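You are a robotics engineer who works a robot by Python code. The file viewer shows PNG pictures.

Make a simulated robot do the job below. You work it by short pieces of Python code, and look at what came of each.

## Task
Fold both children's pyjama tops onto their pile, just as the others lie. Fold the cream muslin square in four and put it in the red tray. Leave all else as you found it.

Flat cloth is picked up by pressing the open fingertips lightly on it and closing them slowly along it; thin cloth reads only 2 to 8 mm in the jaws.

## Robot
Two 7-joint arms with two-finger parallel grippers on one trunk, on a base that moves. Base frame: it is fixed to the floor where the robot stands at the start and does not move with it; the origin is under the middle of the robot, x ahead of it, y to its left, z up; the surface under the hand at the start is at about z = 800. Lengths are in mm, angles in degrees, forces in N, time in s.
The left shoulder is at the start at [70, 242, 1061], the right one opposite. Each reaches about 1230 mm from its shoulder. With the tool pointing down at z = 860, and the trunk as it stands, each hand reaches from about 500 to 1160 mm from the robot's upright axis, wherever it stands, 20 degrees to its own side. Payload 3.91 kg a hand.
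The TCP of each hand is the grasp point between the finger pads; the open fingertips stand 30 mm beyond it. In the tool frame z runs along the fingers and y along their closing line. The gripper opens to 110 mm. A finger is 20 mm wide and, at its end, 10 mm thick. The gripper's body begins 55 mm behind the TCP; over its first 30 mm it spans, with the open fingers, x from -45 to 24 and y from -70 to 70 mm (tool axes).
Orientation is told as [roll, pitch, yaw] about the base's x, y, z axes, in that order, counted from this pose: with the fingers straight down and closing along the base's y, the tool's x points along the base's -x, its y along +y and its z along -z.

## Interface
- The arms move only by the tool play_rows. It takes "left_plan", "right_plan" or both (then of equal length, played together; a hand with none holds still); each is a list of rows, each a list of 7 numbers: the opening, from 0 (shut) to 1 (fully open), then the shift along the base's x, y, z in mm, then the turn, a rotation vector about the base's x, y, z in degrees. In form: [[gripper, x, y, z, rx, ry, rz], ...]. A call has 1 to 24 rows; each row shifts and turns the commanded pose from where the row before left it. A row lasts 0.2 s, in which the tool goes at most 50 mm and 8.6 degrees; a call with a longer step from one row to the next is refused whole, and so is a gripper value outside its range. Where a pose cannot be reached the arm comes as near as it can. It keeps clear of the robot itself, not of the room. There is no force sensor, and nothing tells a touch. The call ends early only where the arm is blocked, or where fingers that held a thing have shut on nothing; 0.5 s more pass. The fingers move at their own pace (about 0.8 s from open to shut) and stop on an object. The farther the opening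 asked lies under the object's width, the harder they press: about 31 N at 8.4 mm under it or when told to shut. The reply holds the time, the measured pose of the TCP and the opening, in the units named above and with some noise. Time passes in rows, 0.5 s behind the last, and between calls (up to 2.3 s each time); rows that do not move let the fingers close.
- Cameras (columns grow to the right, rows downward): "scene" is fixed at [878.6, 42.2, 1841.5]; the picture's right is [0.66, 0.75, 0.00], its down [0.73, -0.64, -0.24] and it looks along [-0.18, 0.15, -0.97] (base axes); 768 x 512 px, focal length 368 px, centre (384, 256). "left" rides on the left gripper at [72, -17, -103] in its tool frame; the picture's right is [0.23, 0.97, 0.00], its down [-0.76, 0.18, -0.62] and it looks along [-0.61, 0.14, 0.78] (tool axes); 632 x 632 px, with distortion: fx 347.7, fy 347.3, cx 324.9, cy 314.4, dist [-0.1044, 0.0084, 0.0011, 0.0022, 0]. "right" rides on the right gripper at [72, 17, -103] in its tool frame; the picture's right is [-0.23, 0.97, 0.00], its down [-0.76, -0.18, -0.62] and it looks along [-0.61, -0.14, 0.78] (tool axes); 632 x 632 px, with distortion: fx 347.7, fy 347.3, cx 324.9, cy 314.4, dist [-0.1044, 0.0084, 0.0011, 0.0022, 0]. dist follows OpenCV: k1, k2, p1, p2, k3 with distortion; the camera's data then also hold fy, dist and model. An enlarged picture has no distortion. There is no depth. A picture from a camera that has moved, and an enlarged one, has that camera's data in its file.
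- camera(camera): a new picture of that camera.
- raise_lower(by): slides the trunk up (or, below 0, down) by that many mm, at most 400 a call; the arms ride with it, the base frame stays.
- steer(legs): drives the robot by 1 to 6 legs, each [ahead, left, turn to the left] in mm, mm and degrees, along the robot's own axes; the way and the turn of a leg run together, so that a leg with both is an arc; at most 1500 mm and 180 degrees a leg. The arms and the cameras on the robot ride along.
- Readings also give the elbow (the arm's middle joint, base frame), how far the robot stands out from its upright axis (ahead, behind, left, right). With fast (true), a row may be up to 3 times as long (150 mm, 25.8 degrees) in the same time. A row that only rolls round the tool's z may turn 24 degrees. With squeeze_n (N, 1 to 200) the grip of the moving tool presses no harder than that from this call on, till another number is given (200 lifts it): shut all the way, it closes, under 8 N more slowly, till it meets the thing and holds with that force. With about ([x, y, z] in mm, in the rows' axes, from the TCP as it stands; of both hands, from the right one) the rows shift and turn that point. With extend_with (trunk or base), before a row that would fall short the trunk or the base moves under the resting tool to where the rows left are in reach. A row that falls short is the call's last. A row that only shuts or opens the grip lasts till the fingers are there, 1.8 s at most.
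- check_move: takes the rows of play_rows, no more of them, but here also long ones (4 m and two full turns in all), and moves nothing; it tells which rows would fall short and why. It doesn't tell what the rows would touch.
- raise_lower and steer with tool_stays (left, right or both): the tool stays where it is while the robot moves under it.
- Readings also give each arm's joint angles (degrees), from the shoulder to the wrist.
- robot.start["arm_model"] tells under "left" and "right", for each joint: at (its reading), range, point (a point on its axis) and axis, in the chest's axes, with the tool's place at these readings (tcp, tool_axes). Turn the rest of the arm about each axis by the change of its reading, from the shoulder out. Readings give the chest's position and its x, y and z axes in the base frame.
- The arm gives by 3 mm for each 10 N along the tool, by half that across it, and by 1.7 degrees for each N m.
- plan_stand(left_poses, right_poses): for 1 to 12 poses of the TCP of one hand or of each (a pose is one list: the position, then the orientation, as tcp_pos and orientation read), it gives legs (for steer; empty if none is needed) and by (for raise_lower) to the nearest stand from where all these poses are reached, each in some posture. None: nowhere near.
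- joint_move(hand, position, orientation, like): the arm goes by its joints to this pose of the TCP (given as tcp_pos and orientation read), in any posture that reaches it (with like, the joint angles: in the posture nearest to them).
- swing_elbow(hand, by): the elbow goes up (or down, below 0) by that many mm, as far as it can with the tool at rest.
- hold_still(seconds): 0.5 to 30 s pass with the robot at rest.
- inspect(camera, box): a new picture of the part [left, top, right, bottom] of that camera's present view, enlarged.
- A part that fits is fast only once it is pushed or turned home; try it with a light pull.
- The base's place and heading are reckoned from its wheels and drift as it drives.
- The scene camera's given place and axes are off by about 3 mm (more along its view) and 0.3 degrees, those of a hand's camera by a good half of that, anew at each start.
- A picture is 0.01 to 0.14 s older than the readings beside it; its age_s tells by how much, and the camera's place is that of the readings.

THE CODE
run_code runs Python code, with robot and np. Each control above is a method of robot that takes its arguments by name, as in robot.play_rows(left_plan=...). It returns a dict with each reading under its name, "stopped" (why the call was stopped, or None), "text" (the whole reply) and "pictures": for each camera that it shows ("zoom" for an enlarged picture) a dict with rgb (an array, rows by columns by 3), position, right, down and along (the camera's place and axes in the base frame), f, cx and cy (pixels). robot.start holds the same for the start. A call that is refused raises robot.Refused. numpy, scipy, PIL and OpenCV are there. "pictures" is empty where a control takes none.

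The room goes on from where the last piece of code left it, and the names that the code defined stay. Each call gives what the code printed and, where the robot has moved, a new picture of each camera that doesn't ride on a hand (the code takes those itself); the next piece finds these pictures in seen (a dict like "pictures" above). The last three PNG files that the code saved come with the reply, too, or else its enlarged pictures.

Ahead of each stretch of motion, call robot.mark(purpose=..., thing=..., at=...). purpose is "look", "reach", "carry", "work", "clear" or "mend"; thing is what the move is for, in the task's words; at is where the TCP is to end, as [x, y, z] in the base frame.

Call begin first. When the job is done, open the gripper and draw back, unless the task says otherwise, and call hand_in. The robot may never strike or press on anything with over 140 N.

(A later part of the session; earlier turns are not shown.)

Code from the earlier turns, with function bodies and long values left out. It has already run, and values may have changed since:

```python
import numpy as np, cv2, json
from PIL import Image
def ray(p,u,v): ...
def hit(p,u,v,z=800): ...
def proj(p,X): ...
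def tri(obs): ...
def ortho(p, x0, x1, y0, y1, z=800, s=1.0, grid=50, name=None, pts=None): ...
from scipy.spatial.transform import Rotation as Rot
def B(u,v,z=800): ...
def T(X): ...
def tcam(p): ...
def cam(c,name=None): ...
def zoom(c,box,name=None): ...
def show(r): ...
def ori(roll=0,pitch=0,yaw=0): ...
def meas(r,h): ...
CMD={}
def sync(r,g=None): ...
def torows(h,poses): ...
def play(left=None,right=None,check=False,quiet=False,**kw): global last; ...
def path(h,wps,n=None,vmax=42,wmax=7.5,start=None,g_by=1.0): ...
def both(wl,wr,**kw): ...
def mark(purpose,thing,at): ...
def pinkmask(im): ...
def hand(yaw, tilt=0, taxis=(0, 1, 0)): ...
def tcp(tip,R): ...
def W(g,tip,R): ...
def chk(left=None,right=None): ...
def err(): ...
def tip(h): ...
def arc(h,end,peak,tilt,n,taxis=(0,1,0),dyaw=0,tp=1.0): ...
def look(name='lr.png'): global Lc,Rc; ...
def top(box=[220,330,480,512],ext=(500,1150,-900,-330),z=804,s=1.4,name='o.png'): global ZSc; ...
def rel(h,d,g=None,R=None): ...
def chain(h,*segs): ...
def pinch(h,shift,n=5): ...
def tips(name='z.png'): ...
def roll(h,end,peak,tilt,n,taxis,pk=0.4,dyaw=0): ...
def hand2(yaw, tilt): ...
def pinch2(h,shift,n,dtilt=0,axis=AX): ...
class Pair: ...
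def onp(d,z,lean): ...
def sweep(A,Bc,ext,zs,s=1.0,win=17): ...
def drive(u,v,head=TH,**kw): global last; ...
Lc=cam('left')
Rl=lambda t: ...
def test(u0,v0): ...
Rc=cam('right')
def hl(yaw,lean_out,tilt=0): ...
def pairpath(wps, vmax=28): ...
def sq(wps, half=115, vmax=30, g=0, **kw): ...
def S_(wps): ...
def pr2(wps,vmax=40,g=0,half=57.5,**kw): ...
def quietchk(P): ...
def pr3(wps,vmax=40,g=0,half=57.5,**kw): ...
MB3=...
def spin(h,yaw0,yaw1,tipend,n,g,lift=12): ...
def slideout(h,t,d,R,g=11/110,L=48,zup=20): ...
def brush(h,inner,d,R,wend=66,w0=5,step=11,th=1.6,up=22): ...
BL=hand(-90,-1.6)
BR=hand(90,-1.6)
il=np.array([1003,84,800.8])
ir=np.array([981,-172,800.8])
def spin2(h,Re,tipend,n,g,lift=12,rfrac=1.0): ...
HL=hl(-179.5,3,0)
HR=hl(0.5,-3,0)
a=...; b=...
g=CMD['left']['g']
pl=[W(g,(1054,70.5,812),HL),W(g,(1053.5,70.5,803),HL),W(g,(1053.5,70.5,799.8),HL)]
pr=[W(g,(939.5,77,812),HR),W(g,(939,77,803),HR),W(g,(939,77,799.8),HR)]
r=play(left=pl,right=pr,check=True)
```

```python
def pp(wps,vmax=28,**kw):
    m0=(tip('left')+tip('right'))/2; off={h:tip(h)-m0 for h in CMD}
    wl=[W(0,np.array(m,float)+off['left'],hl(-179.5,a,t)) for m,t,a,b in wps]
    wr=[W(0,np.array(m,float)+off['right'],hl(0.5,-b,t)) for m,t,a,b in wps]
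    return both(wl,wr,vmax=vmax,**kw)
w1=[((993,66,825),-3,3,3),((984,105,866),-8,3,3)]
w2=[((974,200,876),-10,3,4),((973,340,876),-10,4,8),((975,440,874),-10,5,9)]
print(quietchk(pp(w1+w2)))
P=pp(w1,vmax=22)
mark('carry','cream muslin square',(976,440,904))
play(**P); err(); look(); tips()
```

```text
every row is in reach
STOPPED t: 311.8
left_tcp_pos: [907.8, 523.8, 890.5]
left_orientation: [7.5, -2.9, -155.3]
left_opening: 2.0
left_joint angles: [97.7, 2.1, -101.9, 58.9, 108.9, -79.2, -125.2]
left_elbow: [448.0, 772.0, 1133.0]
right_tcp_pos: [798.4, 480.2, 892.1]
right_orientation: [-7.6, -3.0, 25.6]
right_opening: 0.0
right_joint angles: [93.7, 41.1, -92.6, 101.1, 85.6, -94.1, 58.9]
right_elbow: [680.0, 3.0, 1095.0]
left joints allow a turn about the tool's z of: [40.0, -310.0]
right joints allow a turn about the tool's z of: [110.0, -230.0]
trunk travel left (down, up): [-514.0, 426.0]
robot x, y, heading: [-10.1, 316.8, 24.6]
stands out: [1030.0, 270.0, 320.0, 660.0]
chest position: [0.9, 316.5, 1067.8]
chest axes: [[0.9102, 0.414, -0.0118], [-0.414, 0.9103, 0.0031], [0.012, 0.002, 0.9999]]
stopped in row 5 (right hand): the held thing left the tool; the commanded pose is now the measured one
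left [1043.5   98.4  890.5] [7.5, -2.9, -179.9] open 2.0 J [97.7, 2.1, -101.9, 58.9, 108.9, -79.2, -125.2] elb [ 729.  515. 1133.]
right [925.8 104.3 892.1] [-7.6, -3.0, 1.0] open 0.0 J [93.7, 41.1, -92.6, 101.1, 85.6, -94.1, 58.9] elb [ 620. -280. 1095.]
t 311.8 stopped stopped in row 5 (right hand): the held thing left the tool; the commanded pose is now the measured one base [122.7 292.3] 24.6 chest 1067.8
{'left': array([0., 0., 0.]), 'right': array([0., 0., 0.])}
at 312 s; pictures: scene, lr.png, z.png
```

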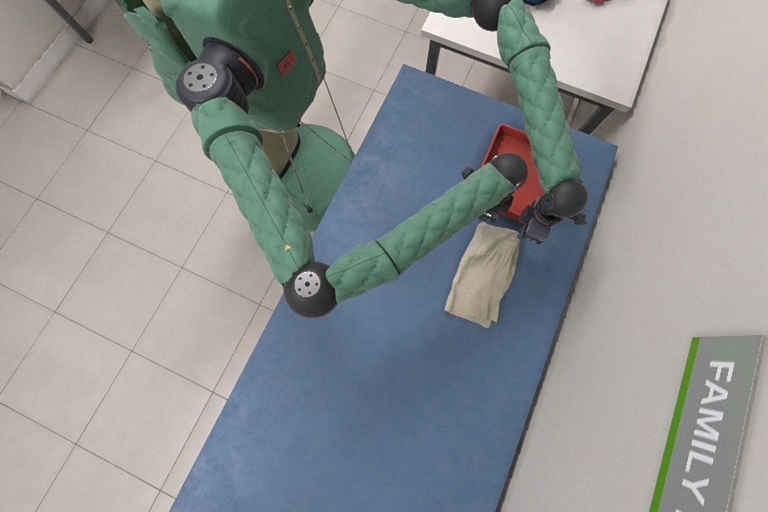

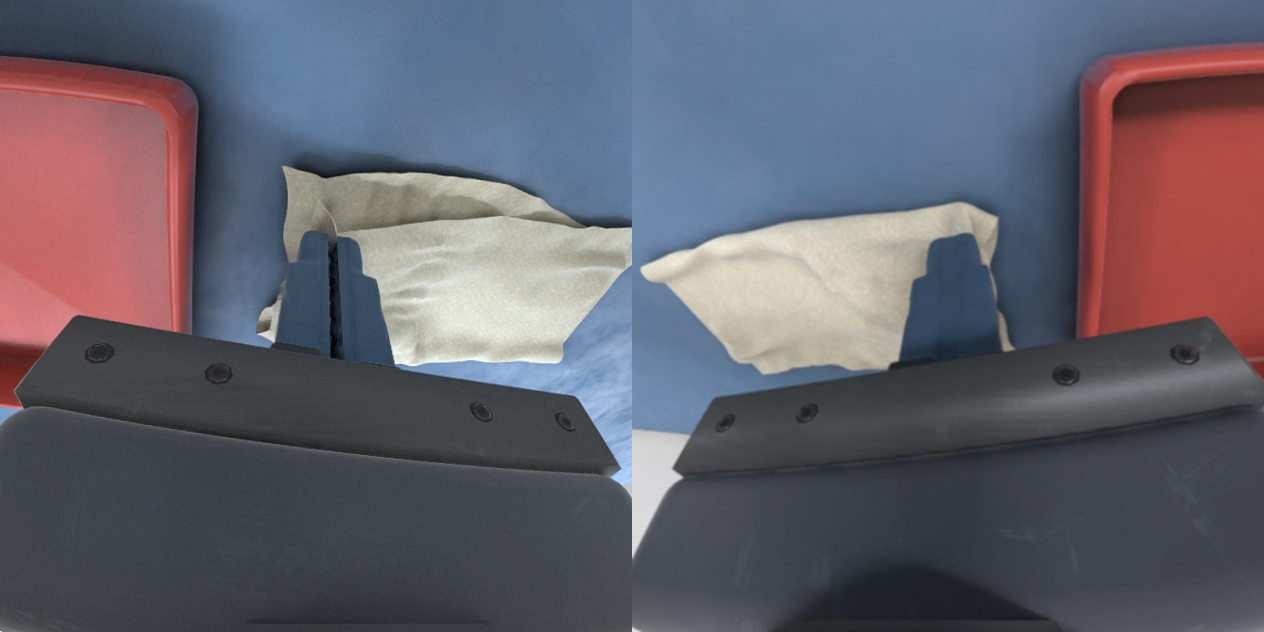

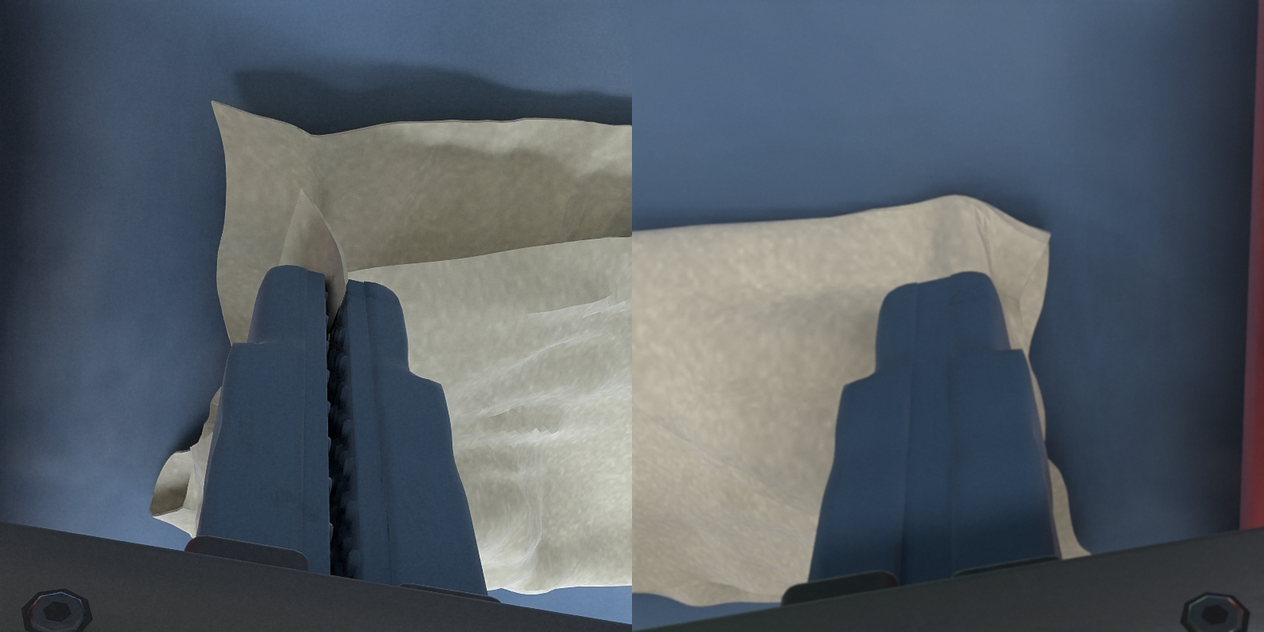

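```python
print(tip('left'),tip('right'),CMD['left']['g'],CMD['right']['g'])
a=ortho(Lc,890,1110,-60,170,z=801.5,s=3,grid=10); b=ortho(Rc,890,1110,-60,170,z=802.5,s=3,grid=10)
Image.fromarray(np.hstack([a,b])).save('o2.png')
top([420,190,570,340],(870,1130,-220,180),z=802,s=2.6)
```

```text
[1041.95445209   94.43976453  860.79474476] [927.45744104 100.31666856 862.40428659] 0.0 0.0
at 312 s; pictures: o2.png, o.png
```

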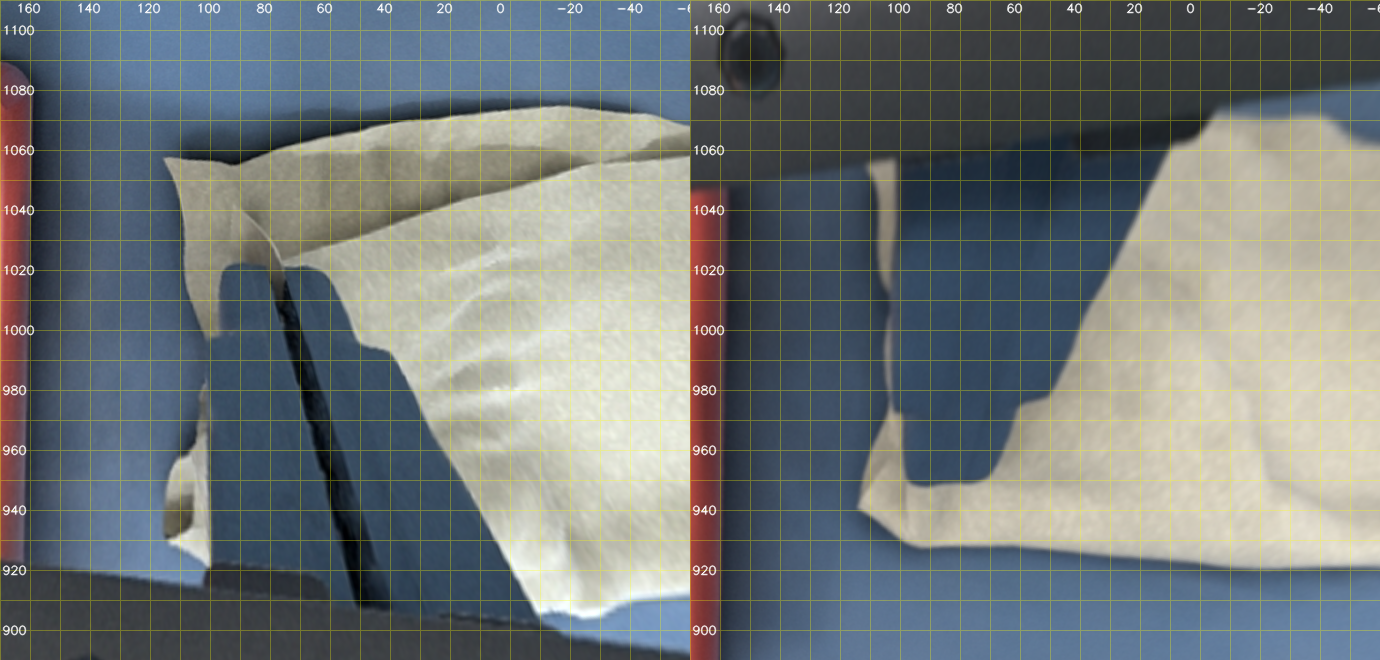

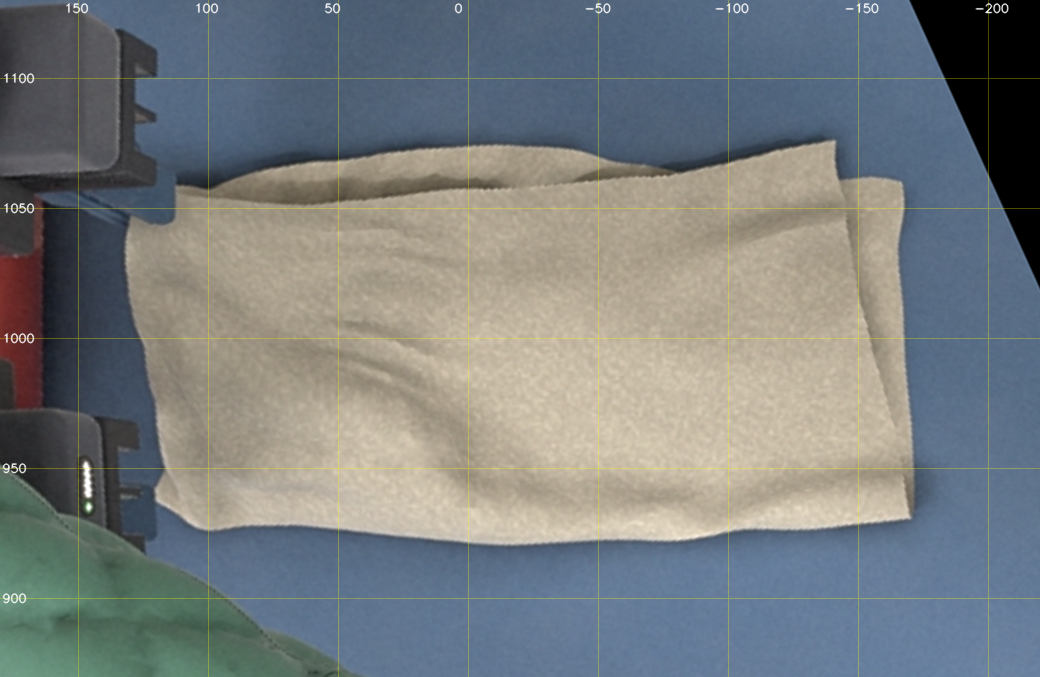

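```python
mark('mend','cream muslin square',(1050,75,831))
HL=hl(-179.5,3,0); HR=hl(0.5,-3,0); gw=52/110
pl=path('left',[W(0,(1048,99,820),hl(-179.5,3,-2)),W(0,(1050.5,101,803),HL)],n=5)+[W(0,(1050.5,101,801.8),HL)]
pl+=[W(w/110,(1050.5,101-w/2+1,801.8),HL) for w in (11,21,31,41,52)]+[W(gw,(1050.5,76,801.8),HL)]
pr=path('right',[W(gw,(935,82,830),hl(0.5,-3,-2)),W(gw,(937.5,77,816),HR)],n=7)
r=play(left=pl,right=pr,check=True)
if 'every row' in r['text']:
    play(left=pl,right=pr); err(); look()
    a=zoom('left',[180,110,480,410]); b=zoom('right',[170,110,470,410])
    Image.fromarray(np.hstack([a['rgb'],b['rgb']])).save('z.png')
    pts=lambda h:[(tip(h)[0]+du,tip(h)[1]+dv) for du in (-10,10) for dv in (-36,-26,26,36)]
    a=ortho(Lc,990,1100,10,140,z=802.5,s=5,grid=10,pts=pts('left')); b=ortho(Rc,890,1000,10,140,z=802.5,s=5,grid=10,pts=pts('right'))
    Image.fromarray(np.hstack([a,b])).save('o2.png')
```

```text
left 12 max step 17.5 2.4
right 12 max step 10.3 1.5
every row is in reach
left [1051.9   76.7  832.1] [0.1, -2.8, -179.6] open 51.7 J [95.5, -4.2, -105.5, 51.0, 106.4, -82.3, -126.4] elb [ 726.  456. 1101.]
right [935.6  77.6 846. ] [-0.3, -3.0, 0.7] open 52.4 J [89.5, 44.7, -90.6, 100.2, 86.1, -87.4, 54.7] elb [ 599. -307. 1055.]
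t 314.5 stopped None base [122.7 292.3] 24.6 chest 1058.1
{'left': array([-0.2,  0.7,  0.3]), 'right': array([-0.3,  0.6,  0. ])}
at 315 s; pictures: scene, lr.png, z.png, o2.png
```

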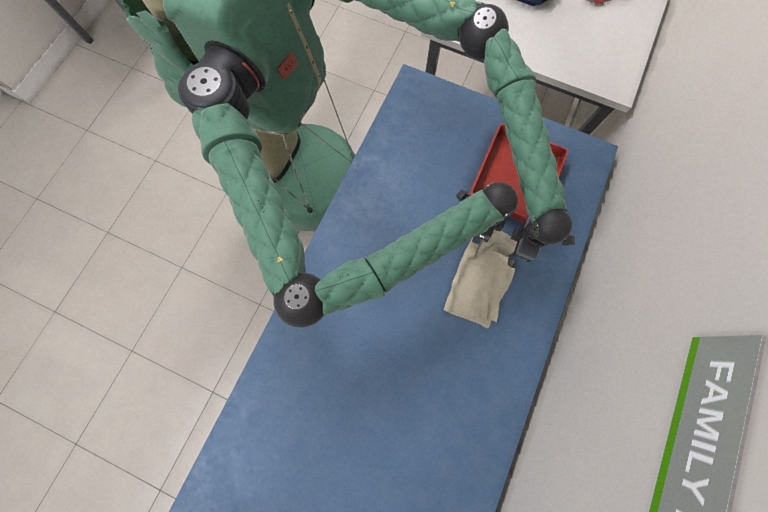

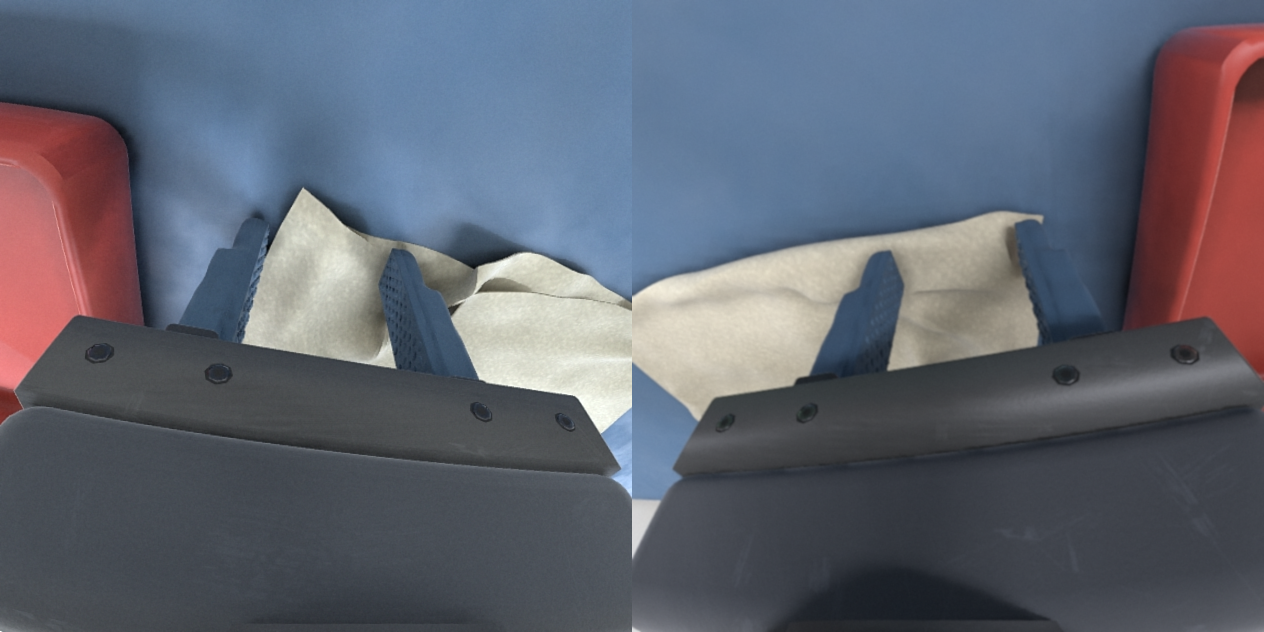

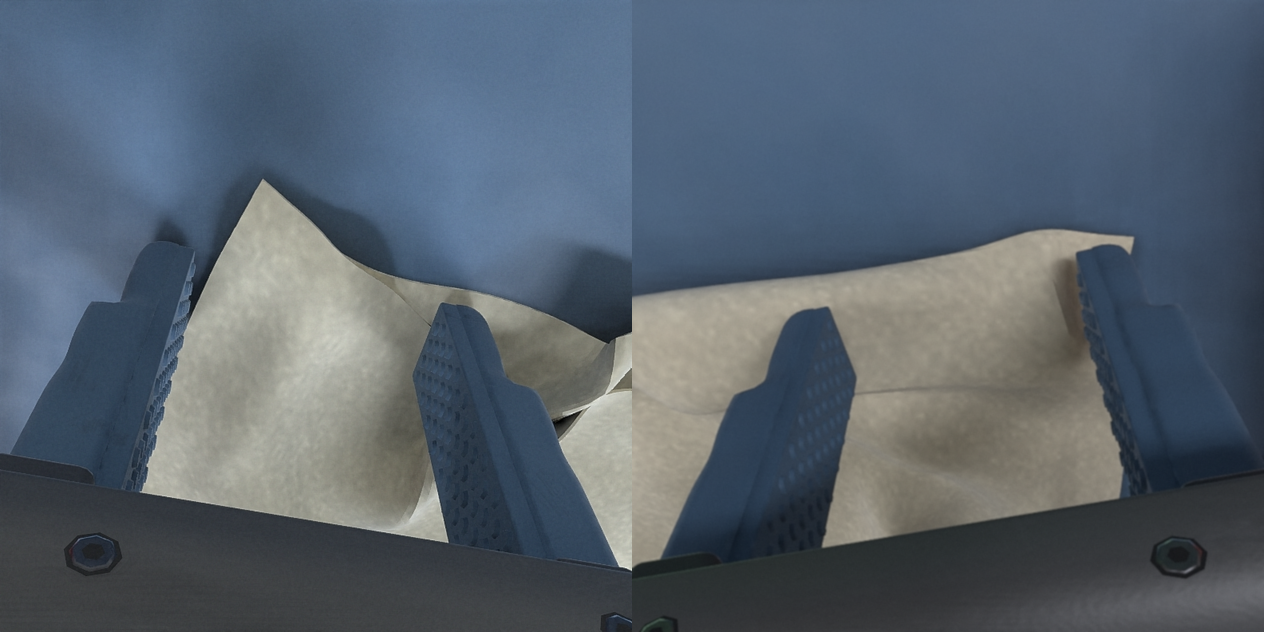

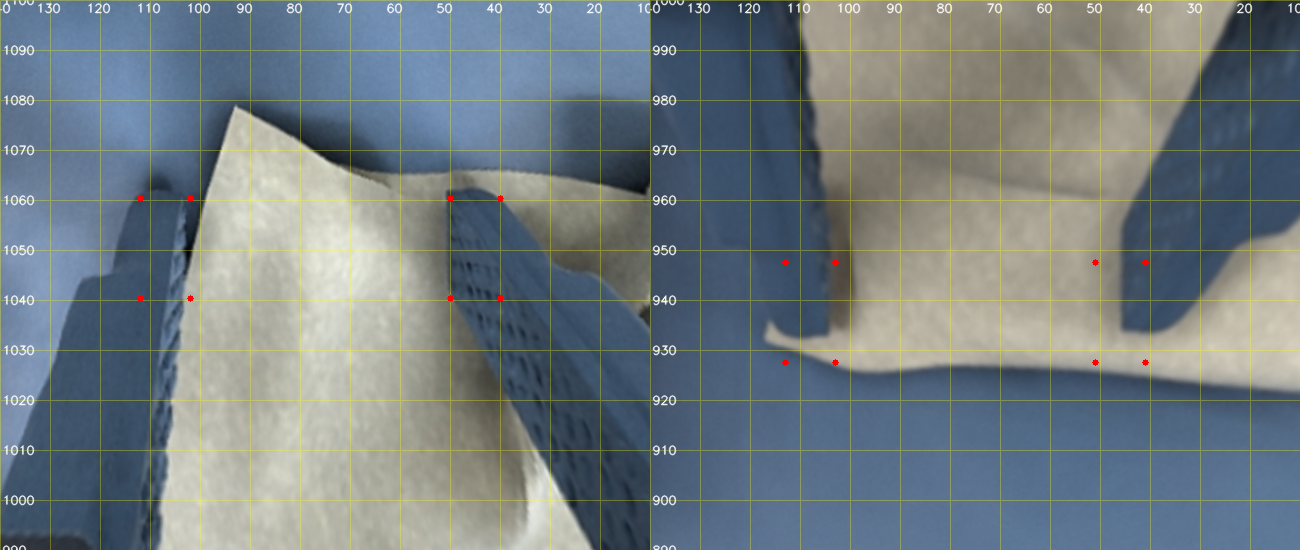

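```python
mark('mend','cream muslin square',(1050,68,829))
HL2=hl(-179.5,3,-1.8); HR2=hl(0.5,-3,-0.5)
pl=[W(gw,(1050.5,76,801.8),HL),W(gw,(1050.5,76,800.5),HL2),W(gw,(1050.3,76,798.8),HL2)]
pr=[W(gw,(938,83,809),HR2),W(gw,(938.3,84,802),HR2),W(gw,(938.3,84,799.2),HR2)]
r=play(left=pl,right=pr,check=True)
if 'every row' in r['text']:
    play(left=pl,right=pr,quiet=True); err()
    def pinch3(h,shift,n,Rend):
        g=CMD[h]['g']; t=tip(h); R0=CMD[h]['R']; rv=(Rend*R0.inv()).as_rotvec()
        out=[W(g*(1-k/n),t+np.array(shift,float)*k/n,Rot.from_rotvec(rv*k/n)*R0) for k in range(1,n+1)]
        return out+[out[-1]]
    play(left=pinch3('left',(0,-6,0),9,HL2),right=pinch3('right',(0,-9,0),9,HR2)); err(); tips()
```

```text
left 3 max step 1.7 1.8
right 3 max step 9.4 0.5
every row is in reach
{'left': array([-0.8,  1.4,  3.5]), 'right': array([-0.4,  1. ,  2.6])}
left [1052.    72.1  831.6] [1.8, -3.1, -179.5] open 2.4 J [94.7, -4.2, -104.4, 50.4, 106.3, -81.7, -126.7] elb [ 726.  456. 1096.]
right [937.   76.5 832. ] [-0.4, -2.8, 0.6] open 6.8 J [88.7, 44.6, -91.4, 99.6, 85.6, -86.3, 54.4] elb [ 600. -307. 1051.]
t 323.8 stopped None base [122.7 292.3] 24.6 chest 1060.3
{'left': array([0.1, 1.2, 2.9]), 'right': array([0.3, 1.2, 2.8])}
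at 324 s; pictures: scene, z.png
```

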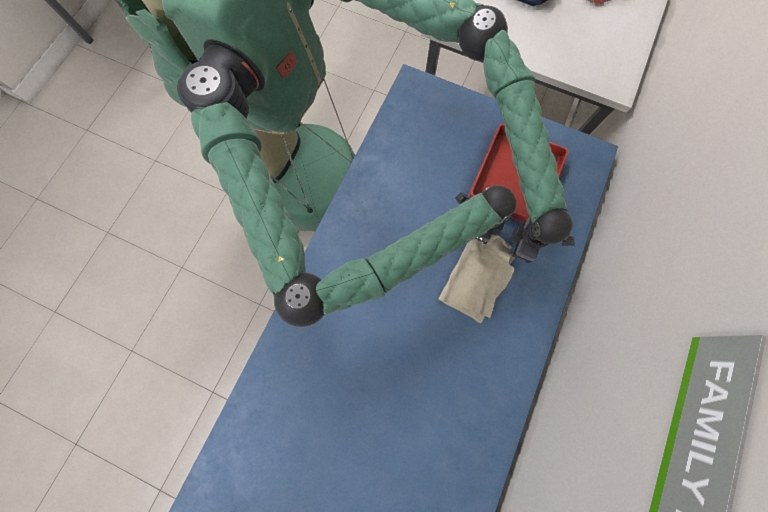

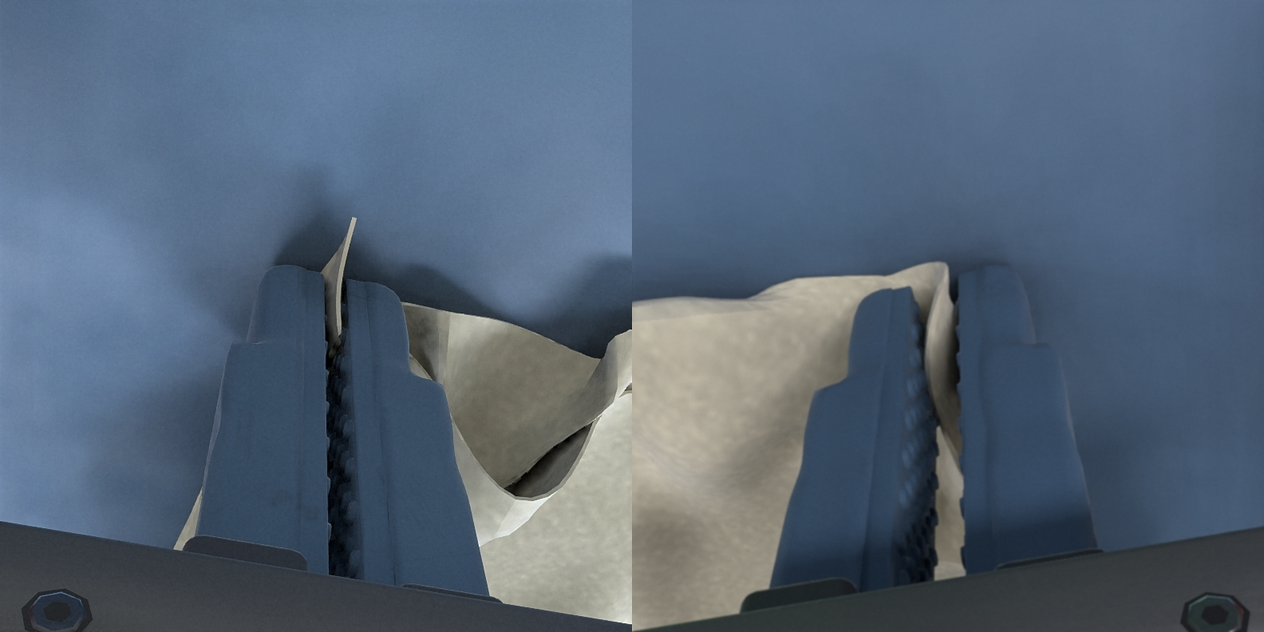

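```python
mark('carry','cream muslin square',(976,440,904))
pl=[W(0,tip('left')+d,HL2) for d in ([0,0,4],[0,1,12],[0,3,22],[0,5,28])]
pr=[W(0,tip('right')+d,HR2) for d in ([0,0,4],[0,1,12],[0,3,22],[0,5,28])]
play(left=pl,right=pr); err(); look(); tips()
top([420,190,570,340],(870,1130,-220,180),z=802,s=2.6)
```

```text
left [1051.8   76.4  856.6] [1.7, -3.2, -179.5] open 2.4 J [96.6, -3.5, -104.6, 51.7, 107.8, -82.5, -126.5] elb [ 726.  463. 1114.]
right [936.1  81.  857.3] [-0.4, -2.7, 0.7] open 6.5 J [90.0, 44.3, -90.3, 100.0, 86.8, -88.2, 54.9] elb [ 601. -304. 1061.]
t 325.2 stopped None base [122.7 292.3] 24.6 chest 1060.4
{'left': array([-0.1,  0.5, -0.1]), 'right': array([-0.7,  0.7,  0.1])}
at 325 s; pictures: scene, lr.png, z.png, o.png
```

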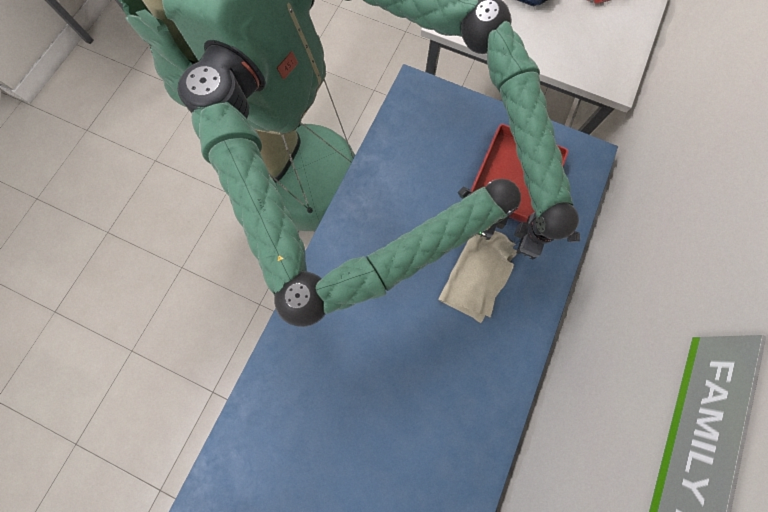

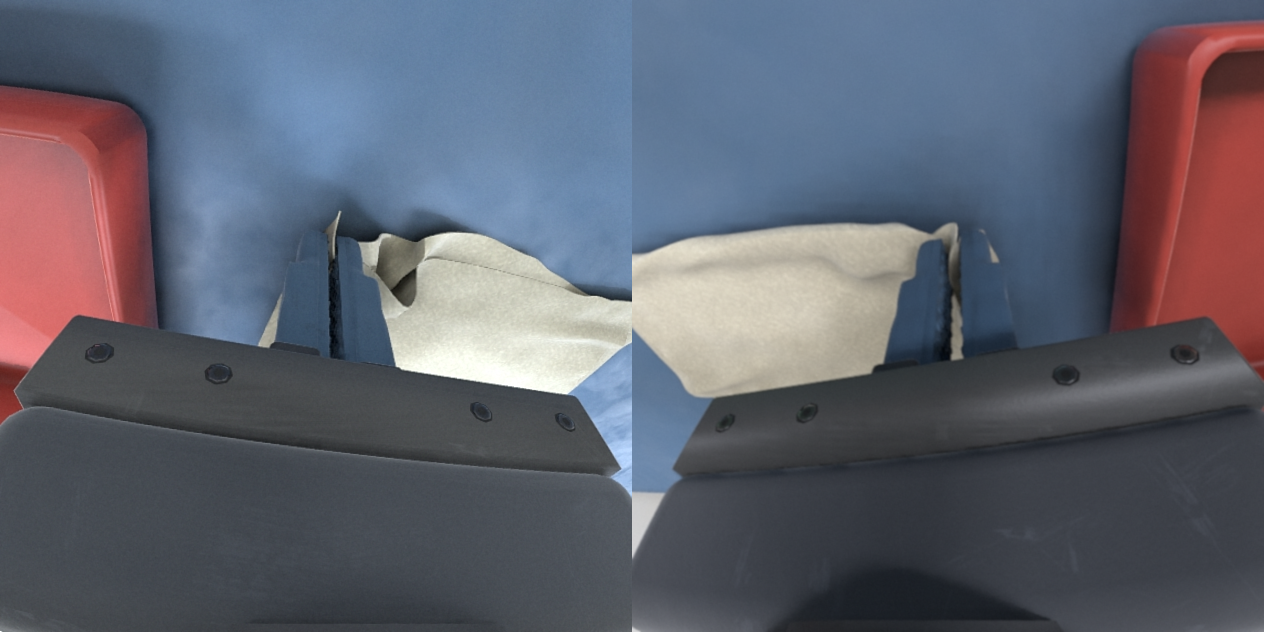

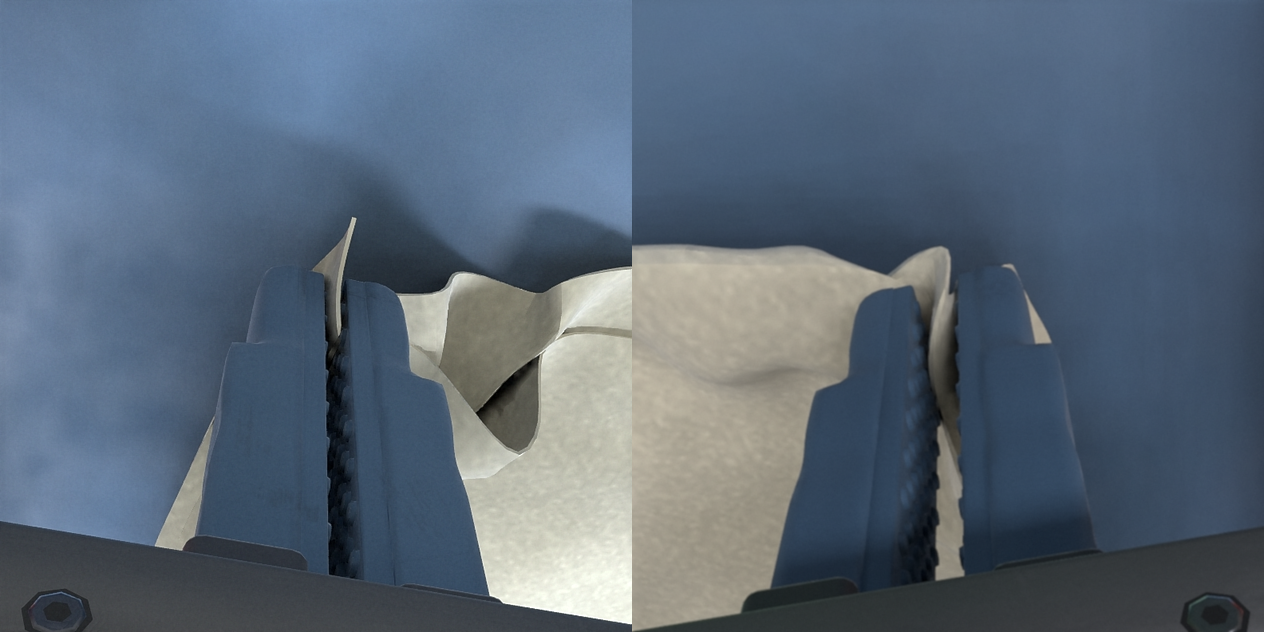

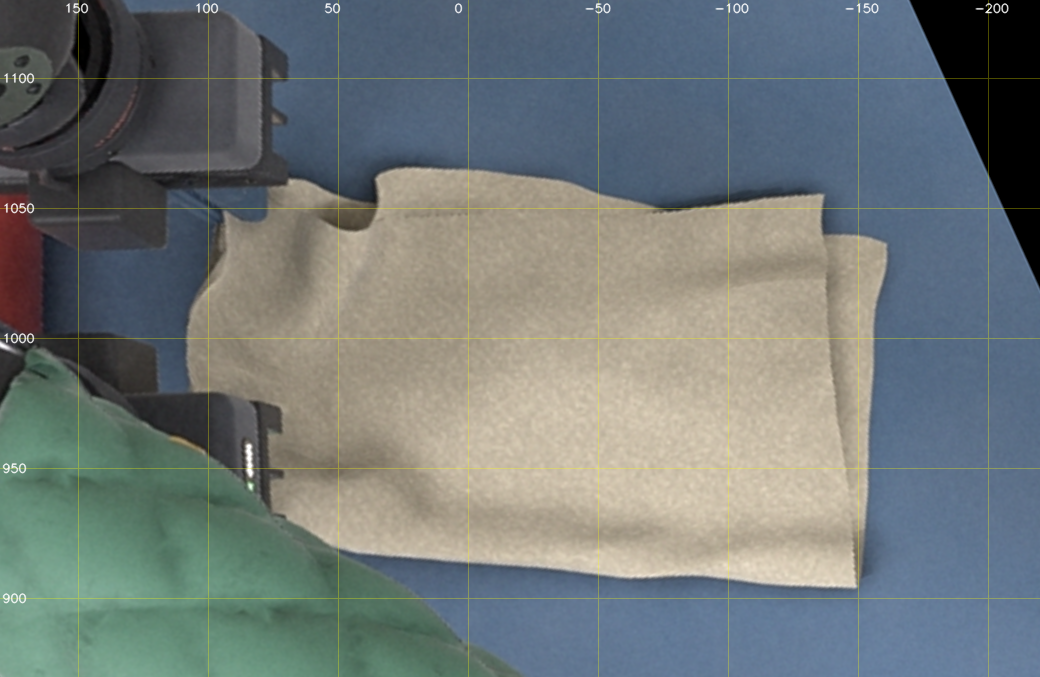

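```python
def pq(wps,vmax=28,**kw):
    # (mid tip, lead of left hand, tilt, left lean, right lean)
    wl=[W(0,np.array(m,float)+[56,d/2,0],hl(-179.5,a,t)) for m,d,t,a,b in wps]
    wr=[W(0,np.array(m,float)-[56,d/2,0],hl(0.5,-b,t)) for m,d,t,a,b in wps]
    return both(wl,wr,vmax=vmax,**kw)
wps=[((988,115,864),12,-6,3,3),((978,200,876),20,-10,3,4),((975,330,874),20,-12,4,7),((976,425,872),20,-12,4,8)]
P=pq(wps,vmax=24)
r=play(**P,check=True)
if 'every row' in r['text']:
    play(**P); err(); look(); tips()
    TB=[440,100,590,250]; TE=(840,1120,100,520)
    top(TB,TE,z=805,s=2.6)
```

```text
left 18 max step 23.3 1.6
right 18 max step 22.1 2.5
every row is in reach
left [1033.5  442.3  901.7] [12.2, -3.9, -180.3] open 2.4 J [99.2, 34.2, -100.8, 79.9, 109.5, -79.8, -136.5] elb [ 654.  806. 1129.]
right [915.2 422.7 900.4] [-12.2, -7.7, 2.1] open 6.5 J [95.2, 10.8, -93.0, 87.9, 83.9, -97.7, 75.0] elb [ 726.  -18. 1107.]
t 330.0 stopped None base [122.6 292.4] 24.6 chest 1059.9
{'left': array([-0.6,  1.1,  0.4]), 'right': array([-0.6,  1.5, -0.7])}
at 330 s; pictures: scene, lr.png, z.png, o.png
```

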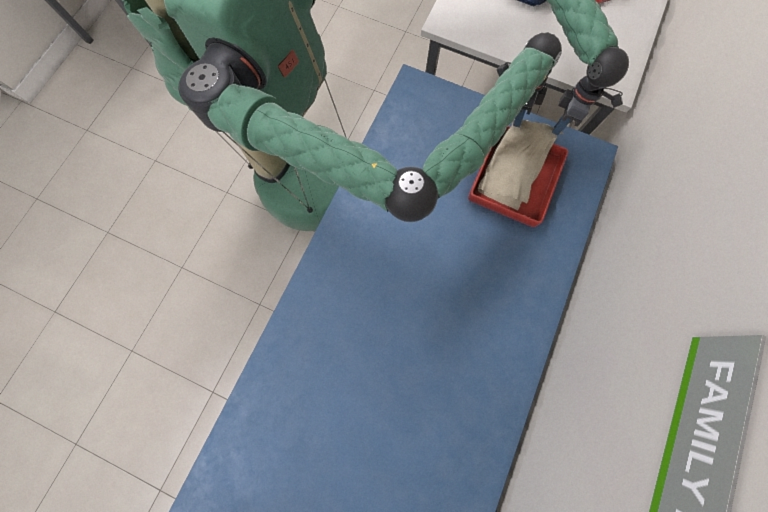

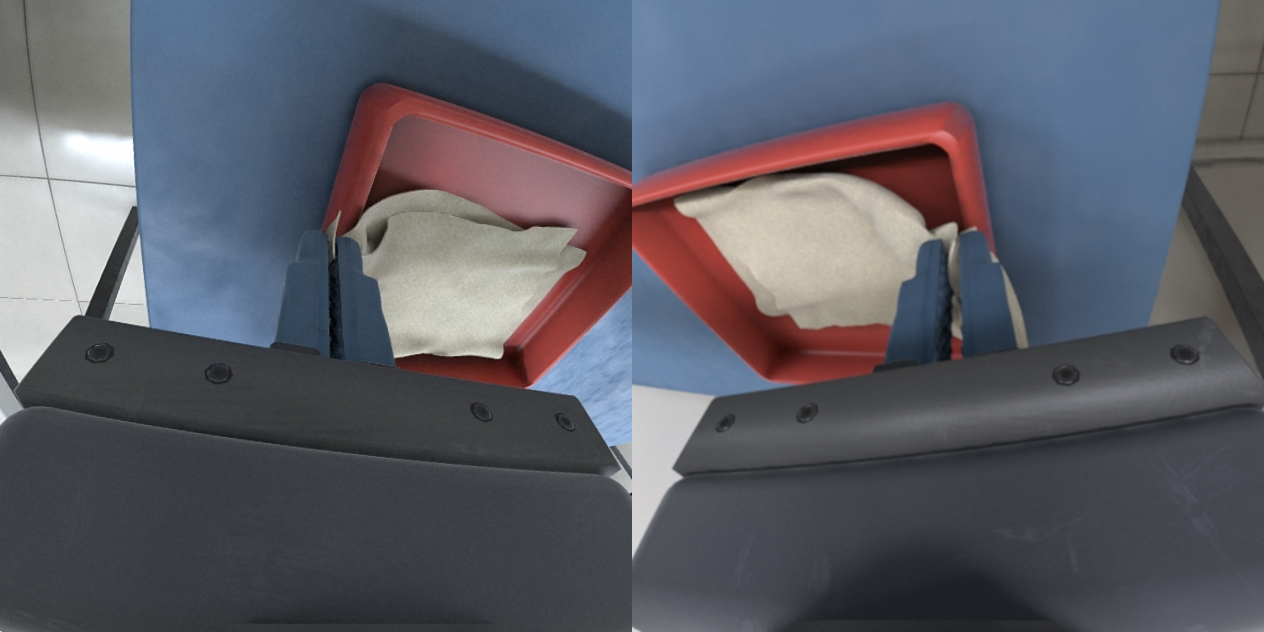

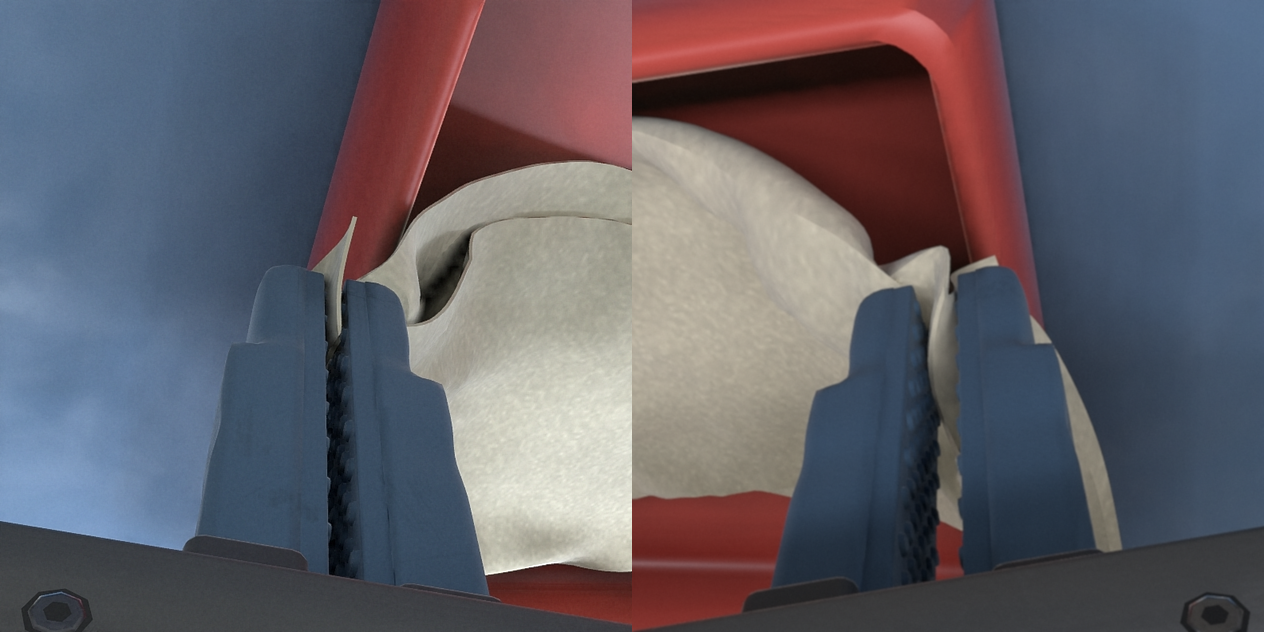

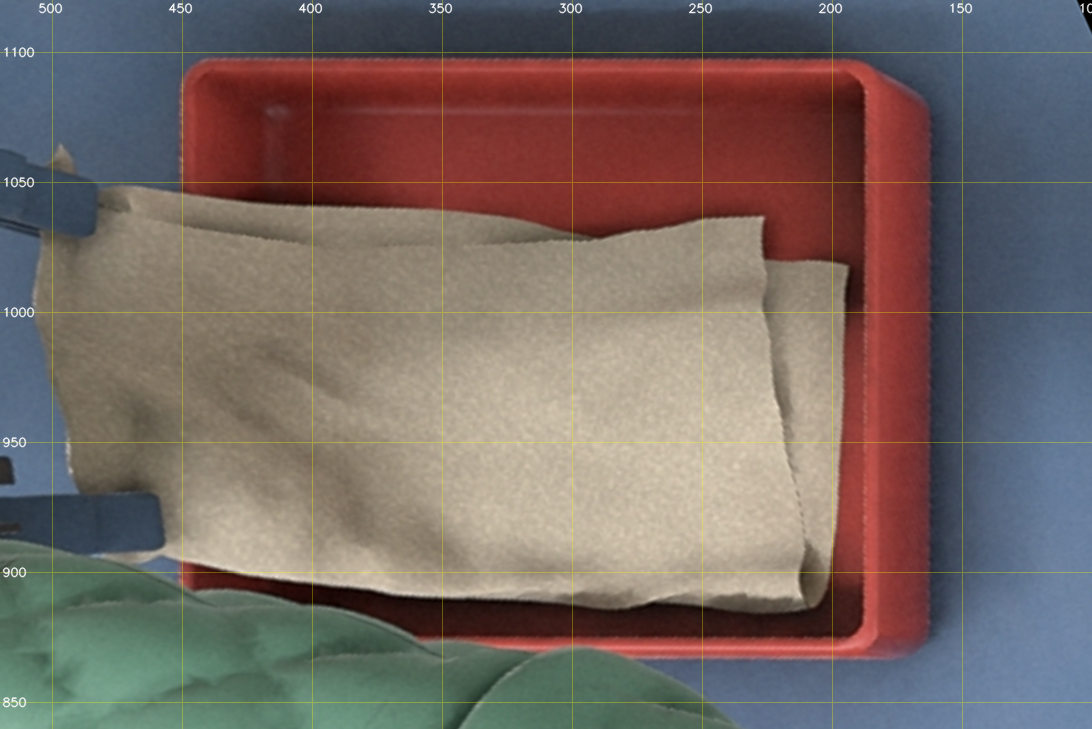

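```python
ZL=zoom('left',[320,140,600,420],'z.png')
zs=zoom('scene',[490,110,580,215],'zs.png'); print(zs['rgb'].shape)
ZR=zoom('right',[30,140,340,400],'z2.png')
```

```text
(512, 768, 3)
at 330 s; pictures: z.png, zs.png, z2.png
```

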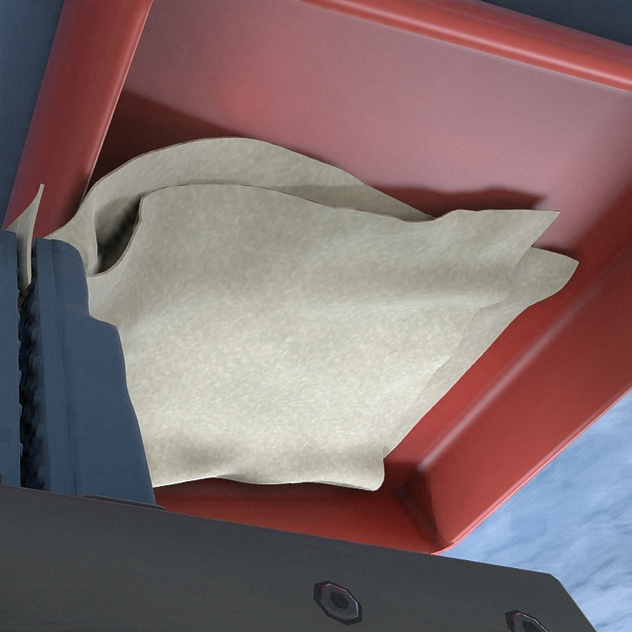

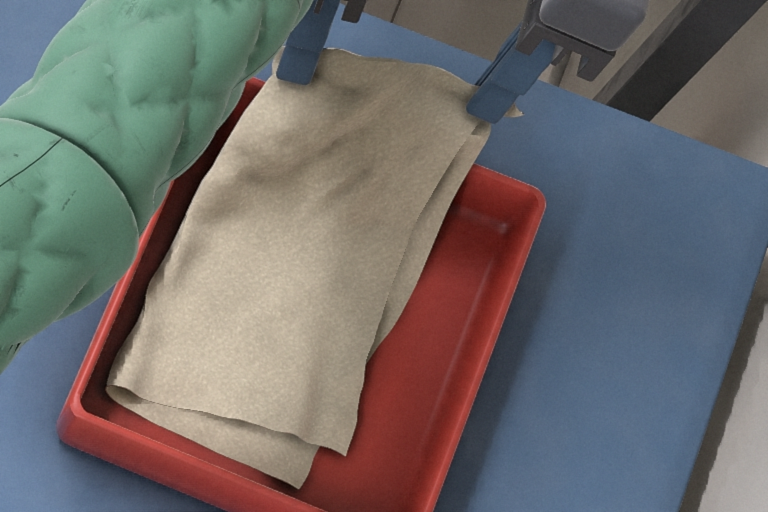

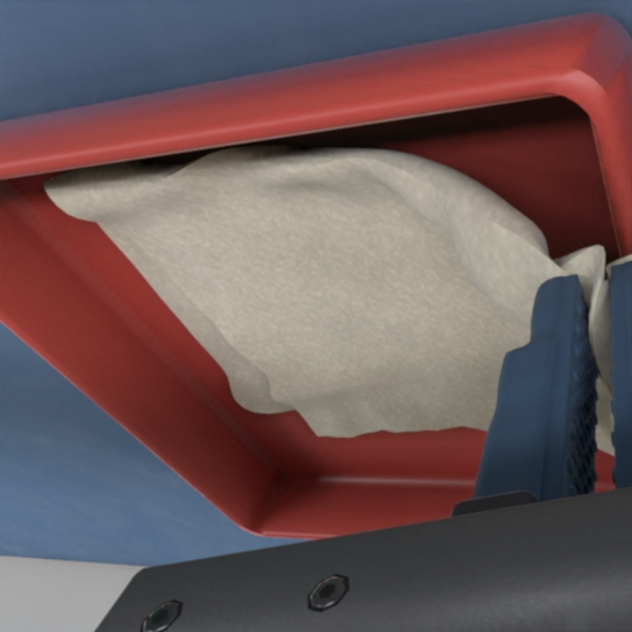

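```python
print('C1 bottom',tri([(ZL,578,262),(zs,300,489)]))
print('C2 top',tri([(ZL,559,211),(zs,346,456)]), tri([(ZL,559,211),(ZR,318,436)]))
print('fold',tri([(ZL,378,488),(zs,107,386)]), tri([(ZL,378,488),(ZR,45,185)]))
print('C3 tip',tri([(ZL,42,184),(zs,523,115)]))
print('tray inner corner near -v', tri([(ZL,415,470),(zs,95,435)]), hit(ZL,415,470,804))
print('rim far -v',hit(ZR,262,535,843),'rim near -v',hit(ZL,440,552,843))
a=ortho(ZL,850,1110,150,440,z=806,s=3,grid=10); b=ortho(ZR,850,1110,150,440,z=806,s=3,grid=10)
Image.fromarray(np.hstack([a,b])).save('o2.png')
```

```text
C1 bottom (array([1019.71574761,  191.43955297,  809.45729355]), [1.6, 1.6])
C2 top (array([1038.32258881,  222.61403141,  810.73065718]), [2.0, 2.0]) (array([1039.41695456,  219.21171115,  808.82355829]), [0.0, 0.0])
fold (array([888.75696001, 200.78701042, 817.20507808]), [3.1, 3.1]) (array([890.46389812, 198.9818689 , 814.77920329]), [1.4, 1.4])
C3 tip (array([1051.15037213,  438.41810577,  874.29309844]), [3.9, 3.9])
tray inner corner near -v (array([893.34988233, 172.89373521, 808.10953902]), [1.9, 1.9]) [890.56219299 165.6991166  804.        ]
rim far -v [1086.22656629  169.4429433   843.        ] rim near -v [873.05961264 165.0872554  843.        ]
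at 330 s; pictures: o2.png
```

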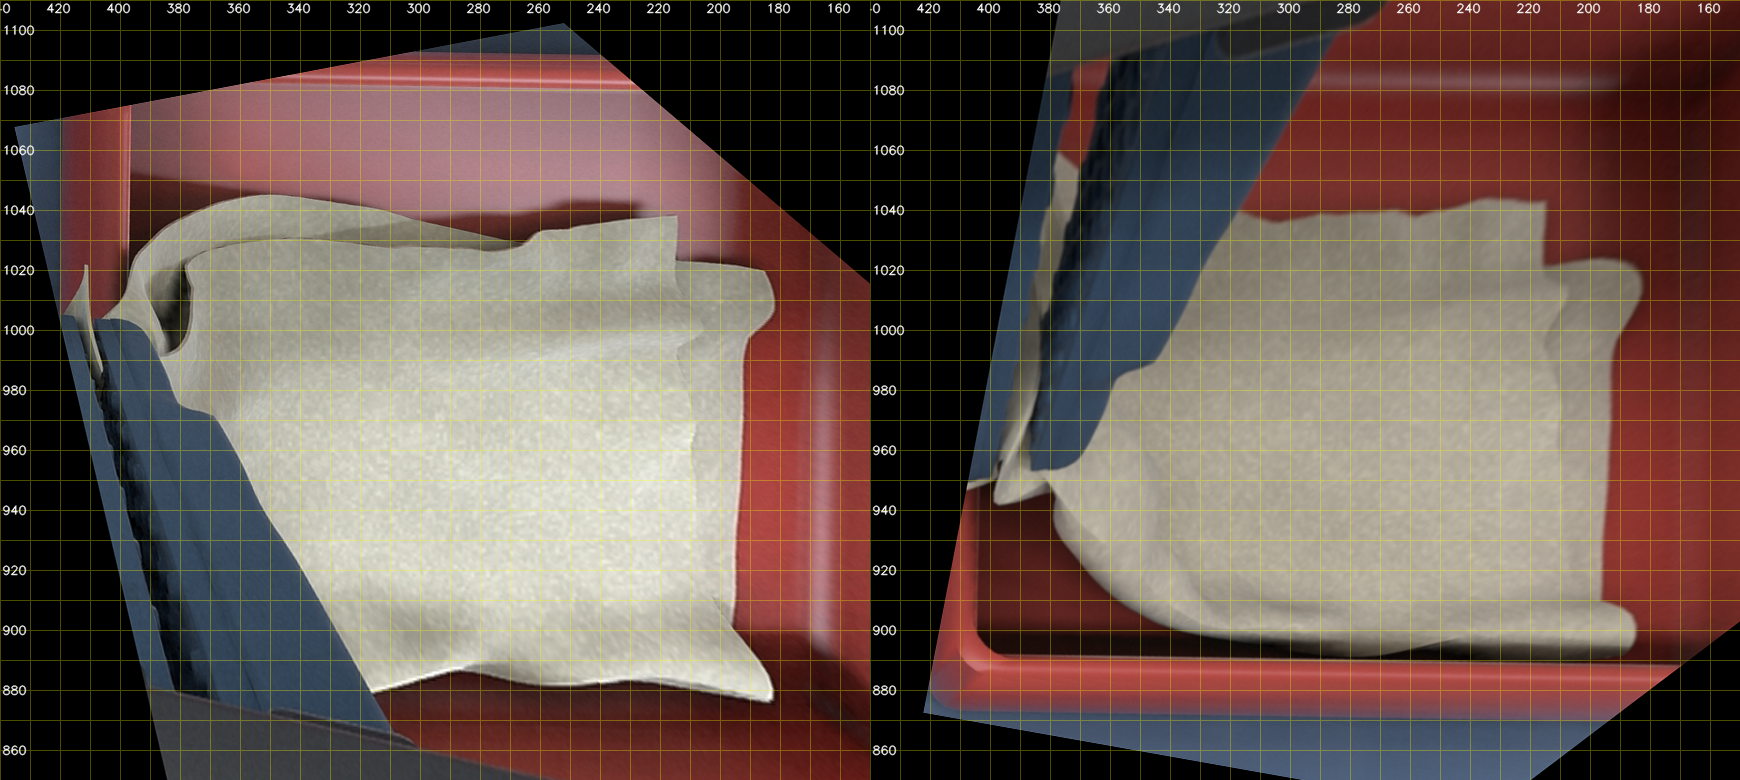

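```python
wps=[((977,452,870),20,-12,4,9)]
wps2=[((970,412,888),10,-4,4,8),((960,348,888),-4,8,3,5),((956,308,856),-12,17,3,3)]
P1=pq(wps,n=4)
print(quietchk(pq(wps+wps2,vmax=22)))
P=pq(wps+wps2,vmax=20)
r=play(**P,check=True)
if 'every row' in r['text']:
    mark('work','cream muslin square',(954,274,846))
    play(**P); err(); look()
    a=ortho(Lc,850,1110,150,440,z=807,s=2.4,grid=10); b=ortho(Rc,850,1110,150,440,z=807,s=2.4,grid=10)
    Image.fromarray(np.hstack([a,b])).save('o2.png')
    top(TB,TE,z=806,s=2.6)
```

```text
Traceback (most recent call last):
  File "code133", line 4, in <module>
    P1=pq(wps,n=4)
  File "code130", line 6, in pq
    return both(wl,wr,vmax=vmax,**kw)
  File "code6", line 57, in both
    return dict(left=path('left',wl,n=n,**kw),right=path('right',wr,n=n,**kw))
                     ~~~~^^^^^^^^^^^^^^^^^^^^
TypeError: path() got multiple values for keyword argument 'n'
at 330 s; pictures: none, as the robot has not moved
```

```python
P=pq(wps+wps2,vmax=20)
print([np.round(p-R.apply([0,0,30.])).tolist() for g,p,R in P['left']])
r=play(**P,check=True)
if 'every row' in r['text']:
    mark('work','cream muslin square',(954,274,846))
    play(**P); err(); look()
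    a=ortho(Lc,850,1110,150,440,z=807,s=2.4,grid=10); b=ortho(Rc,850,1110,150,440,z=807,s=2.4,grid=10)
    Image.fromarray(np.hstack([a,b])).save('o2.png')
    top(TB,TE,z=806,s=2.6)
```

```text
[[1032.0, 441.0, 871.0], [1033.0, 461.0, 870.0], [1031.0, 448.0, 878.0], [1028.0, 431.0, 885.0], [1026.0, 414.0, 888.0], [1023.0, 397.0, 888.0], [1020.0, 379.0, 888.0], [1018.0, 361.0, 888.0], [1016.0, 344.0, 888.0], [1014.0, 328.0, 881.0], [1013.0, 314.0, 869.0], [1012.0, 305.0, 859.0], [1012.0, 302.0, 856.0]]
left 13 max step 19.3 3.2
right 13 max step 16.7 3.4
every row is in reach
left [1012.7  294.6  884.4] [-16.7, -2.9, -178.6] open 2.4 J [104.0, 14.0, -111.0, 75.0, 101.1, -92.5, -121.8] elb [ 711.  629. 1177.]
right [897.7 305.8 884.6] [16.8, -3.1, -0.6] open 6.5 J [84.7, 31.1, -81.6, 101.7, 88.8, -79.4, 69.8] elb [ 669. -202. 1022.]
t 333.8 stopped None base [122.7 292.3] 24.6 chest 1060.8
{'left': array([-0.8,  1.3, -0.2]), 'right': array([-0.8,  0.5, -0. ])}
at 334 s; pictures: scene, lr.png, o2.png, o.png
```

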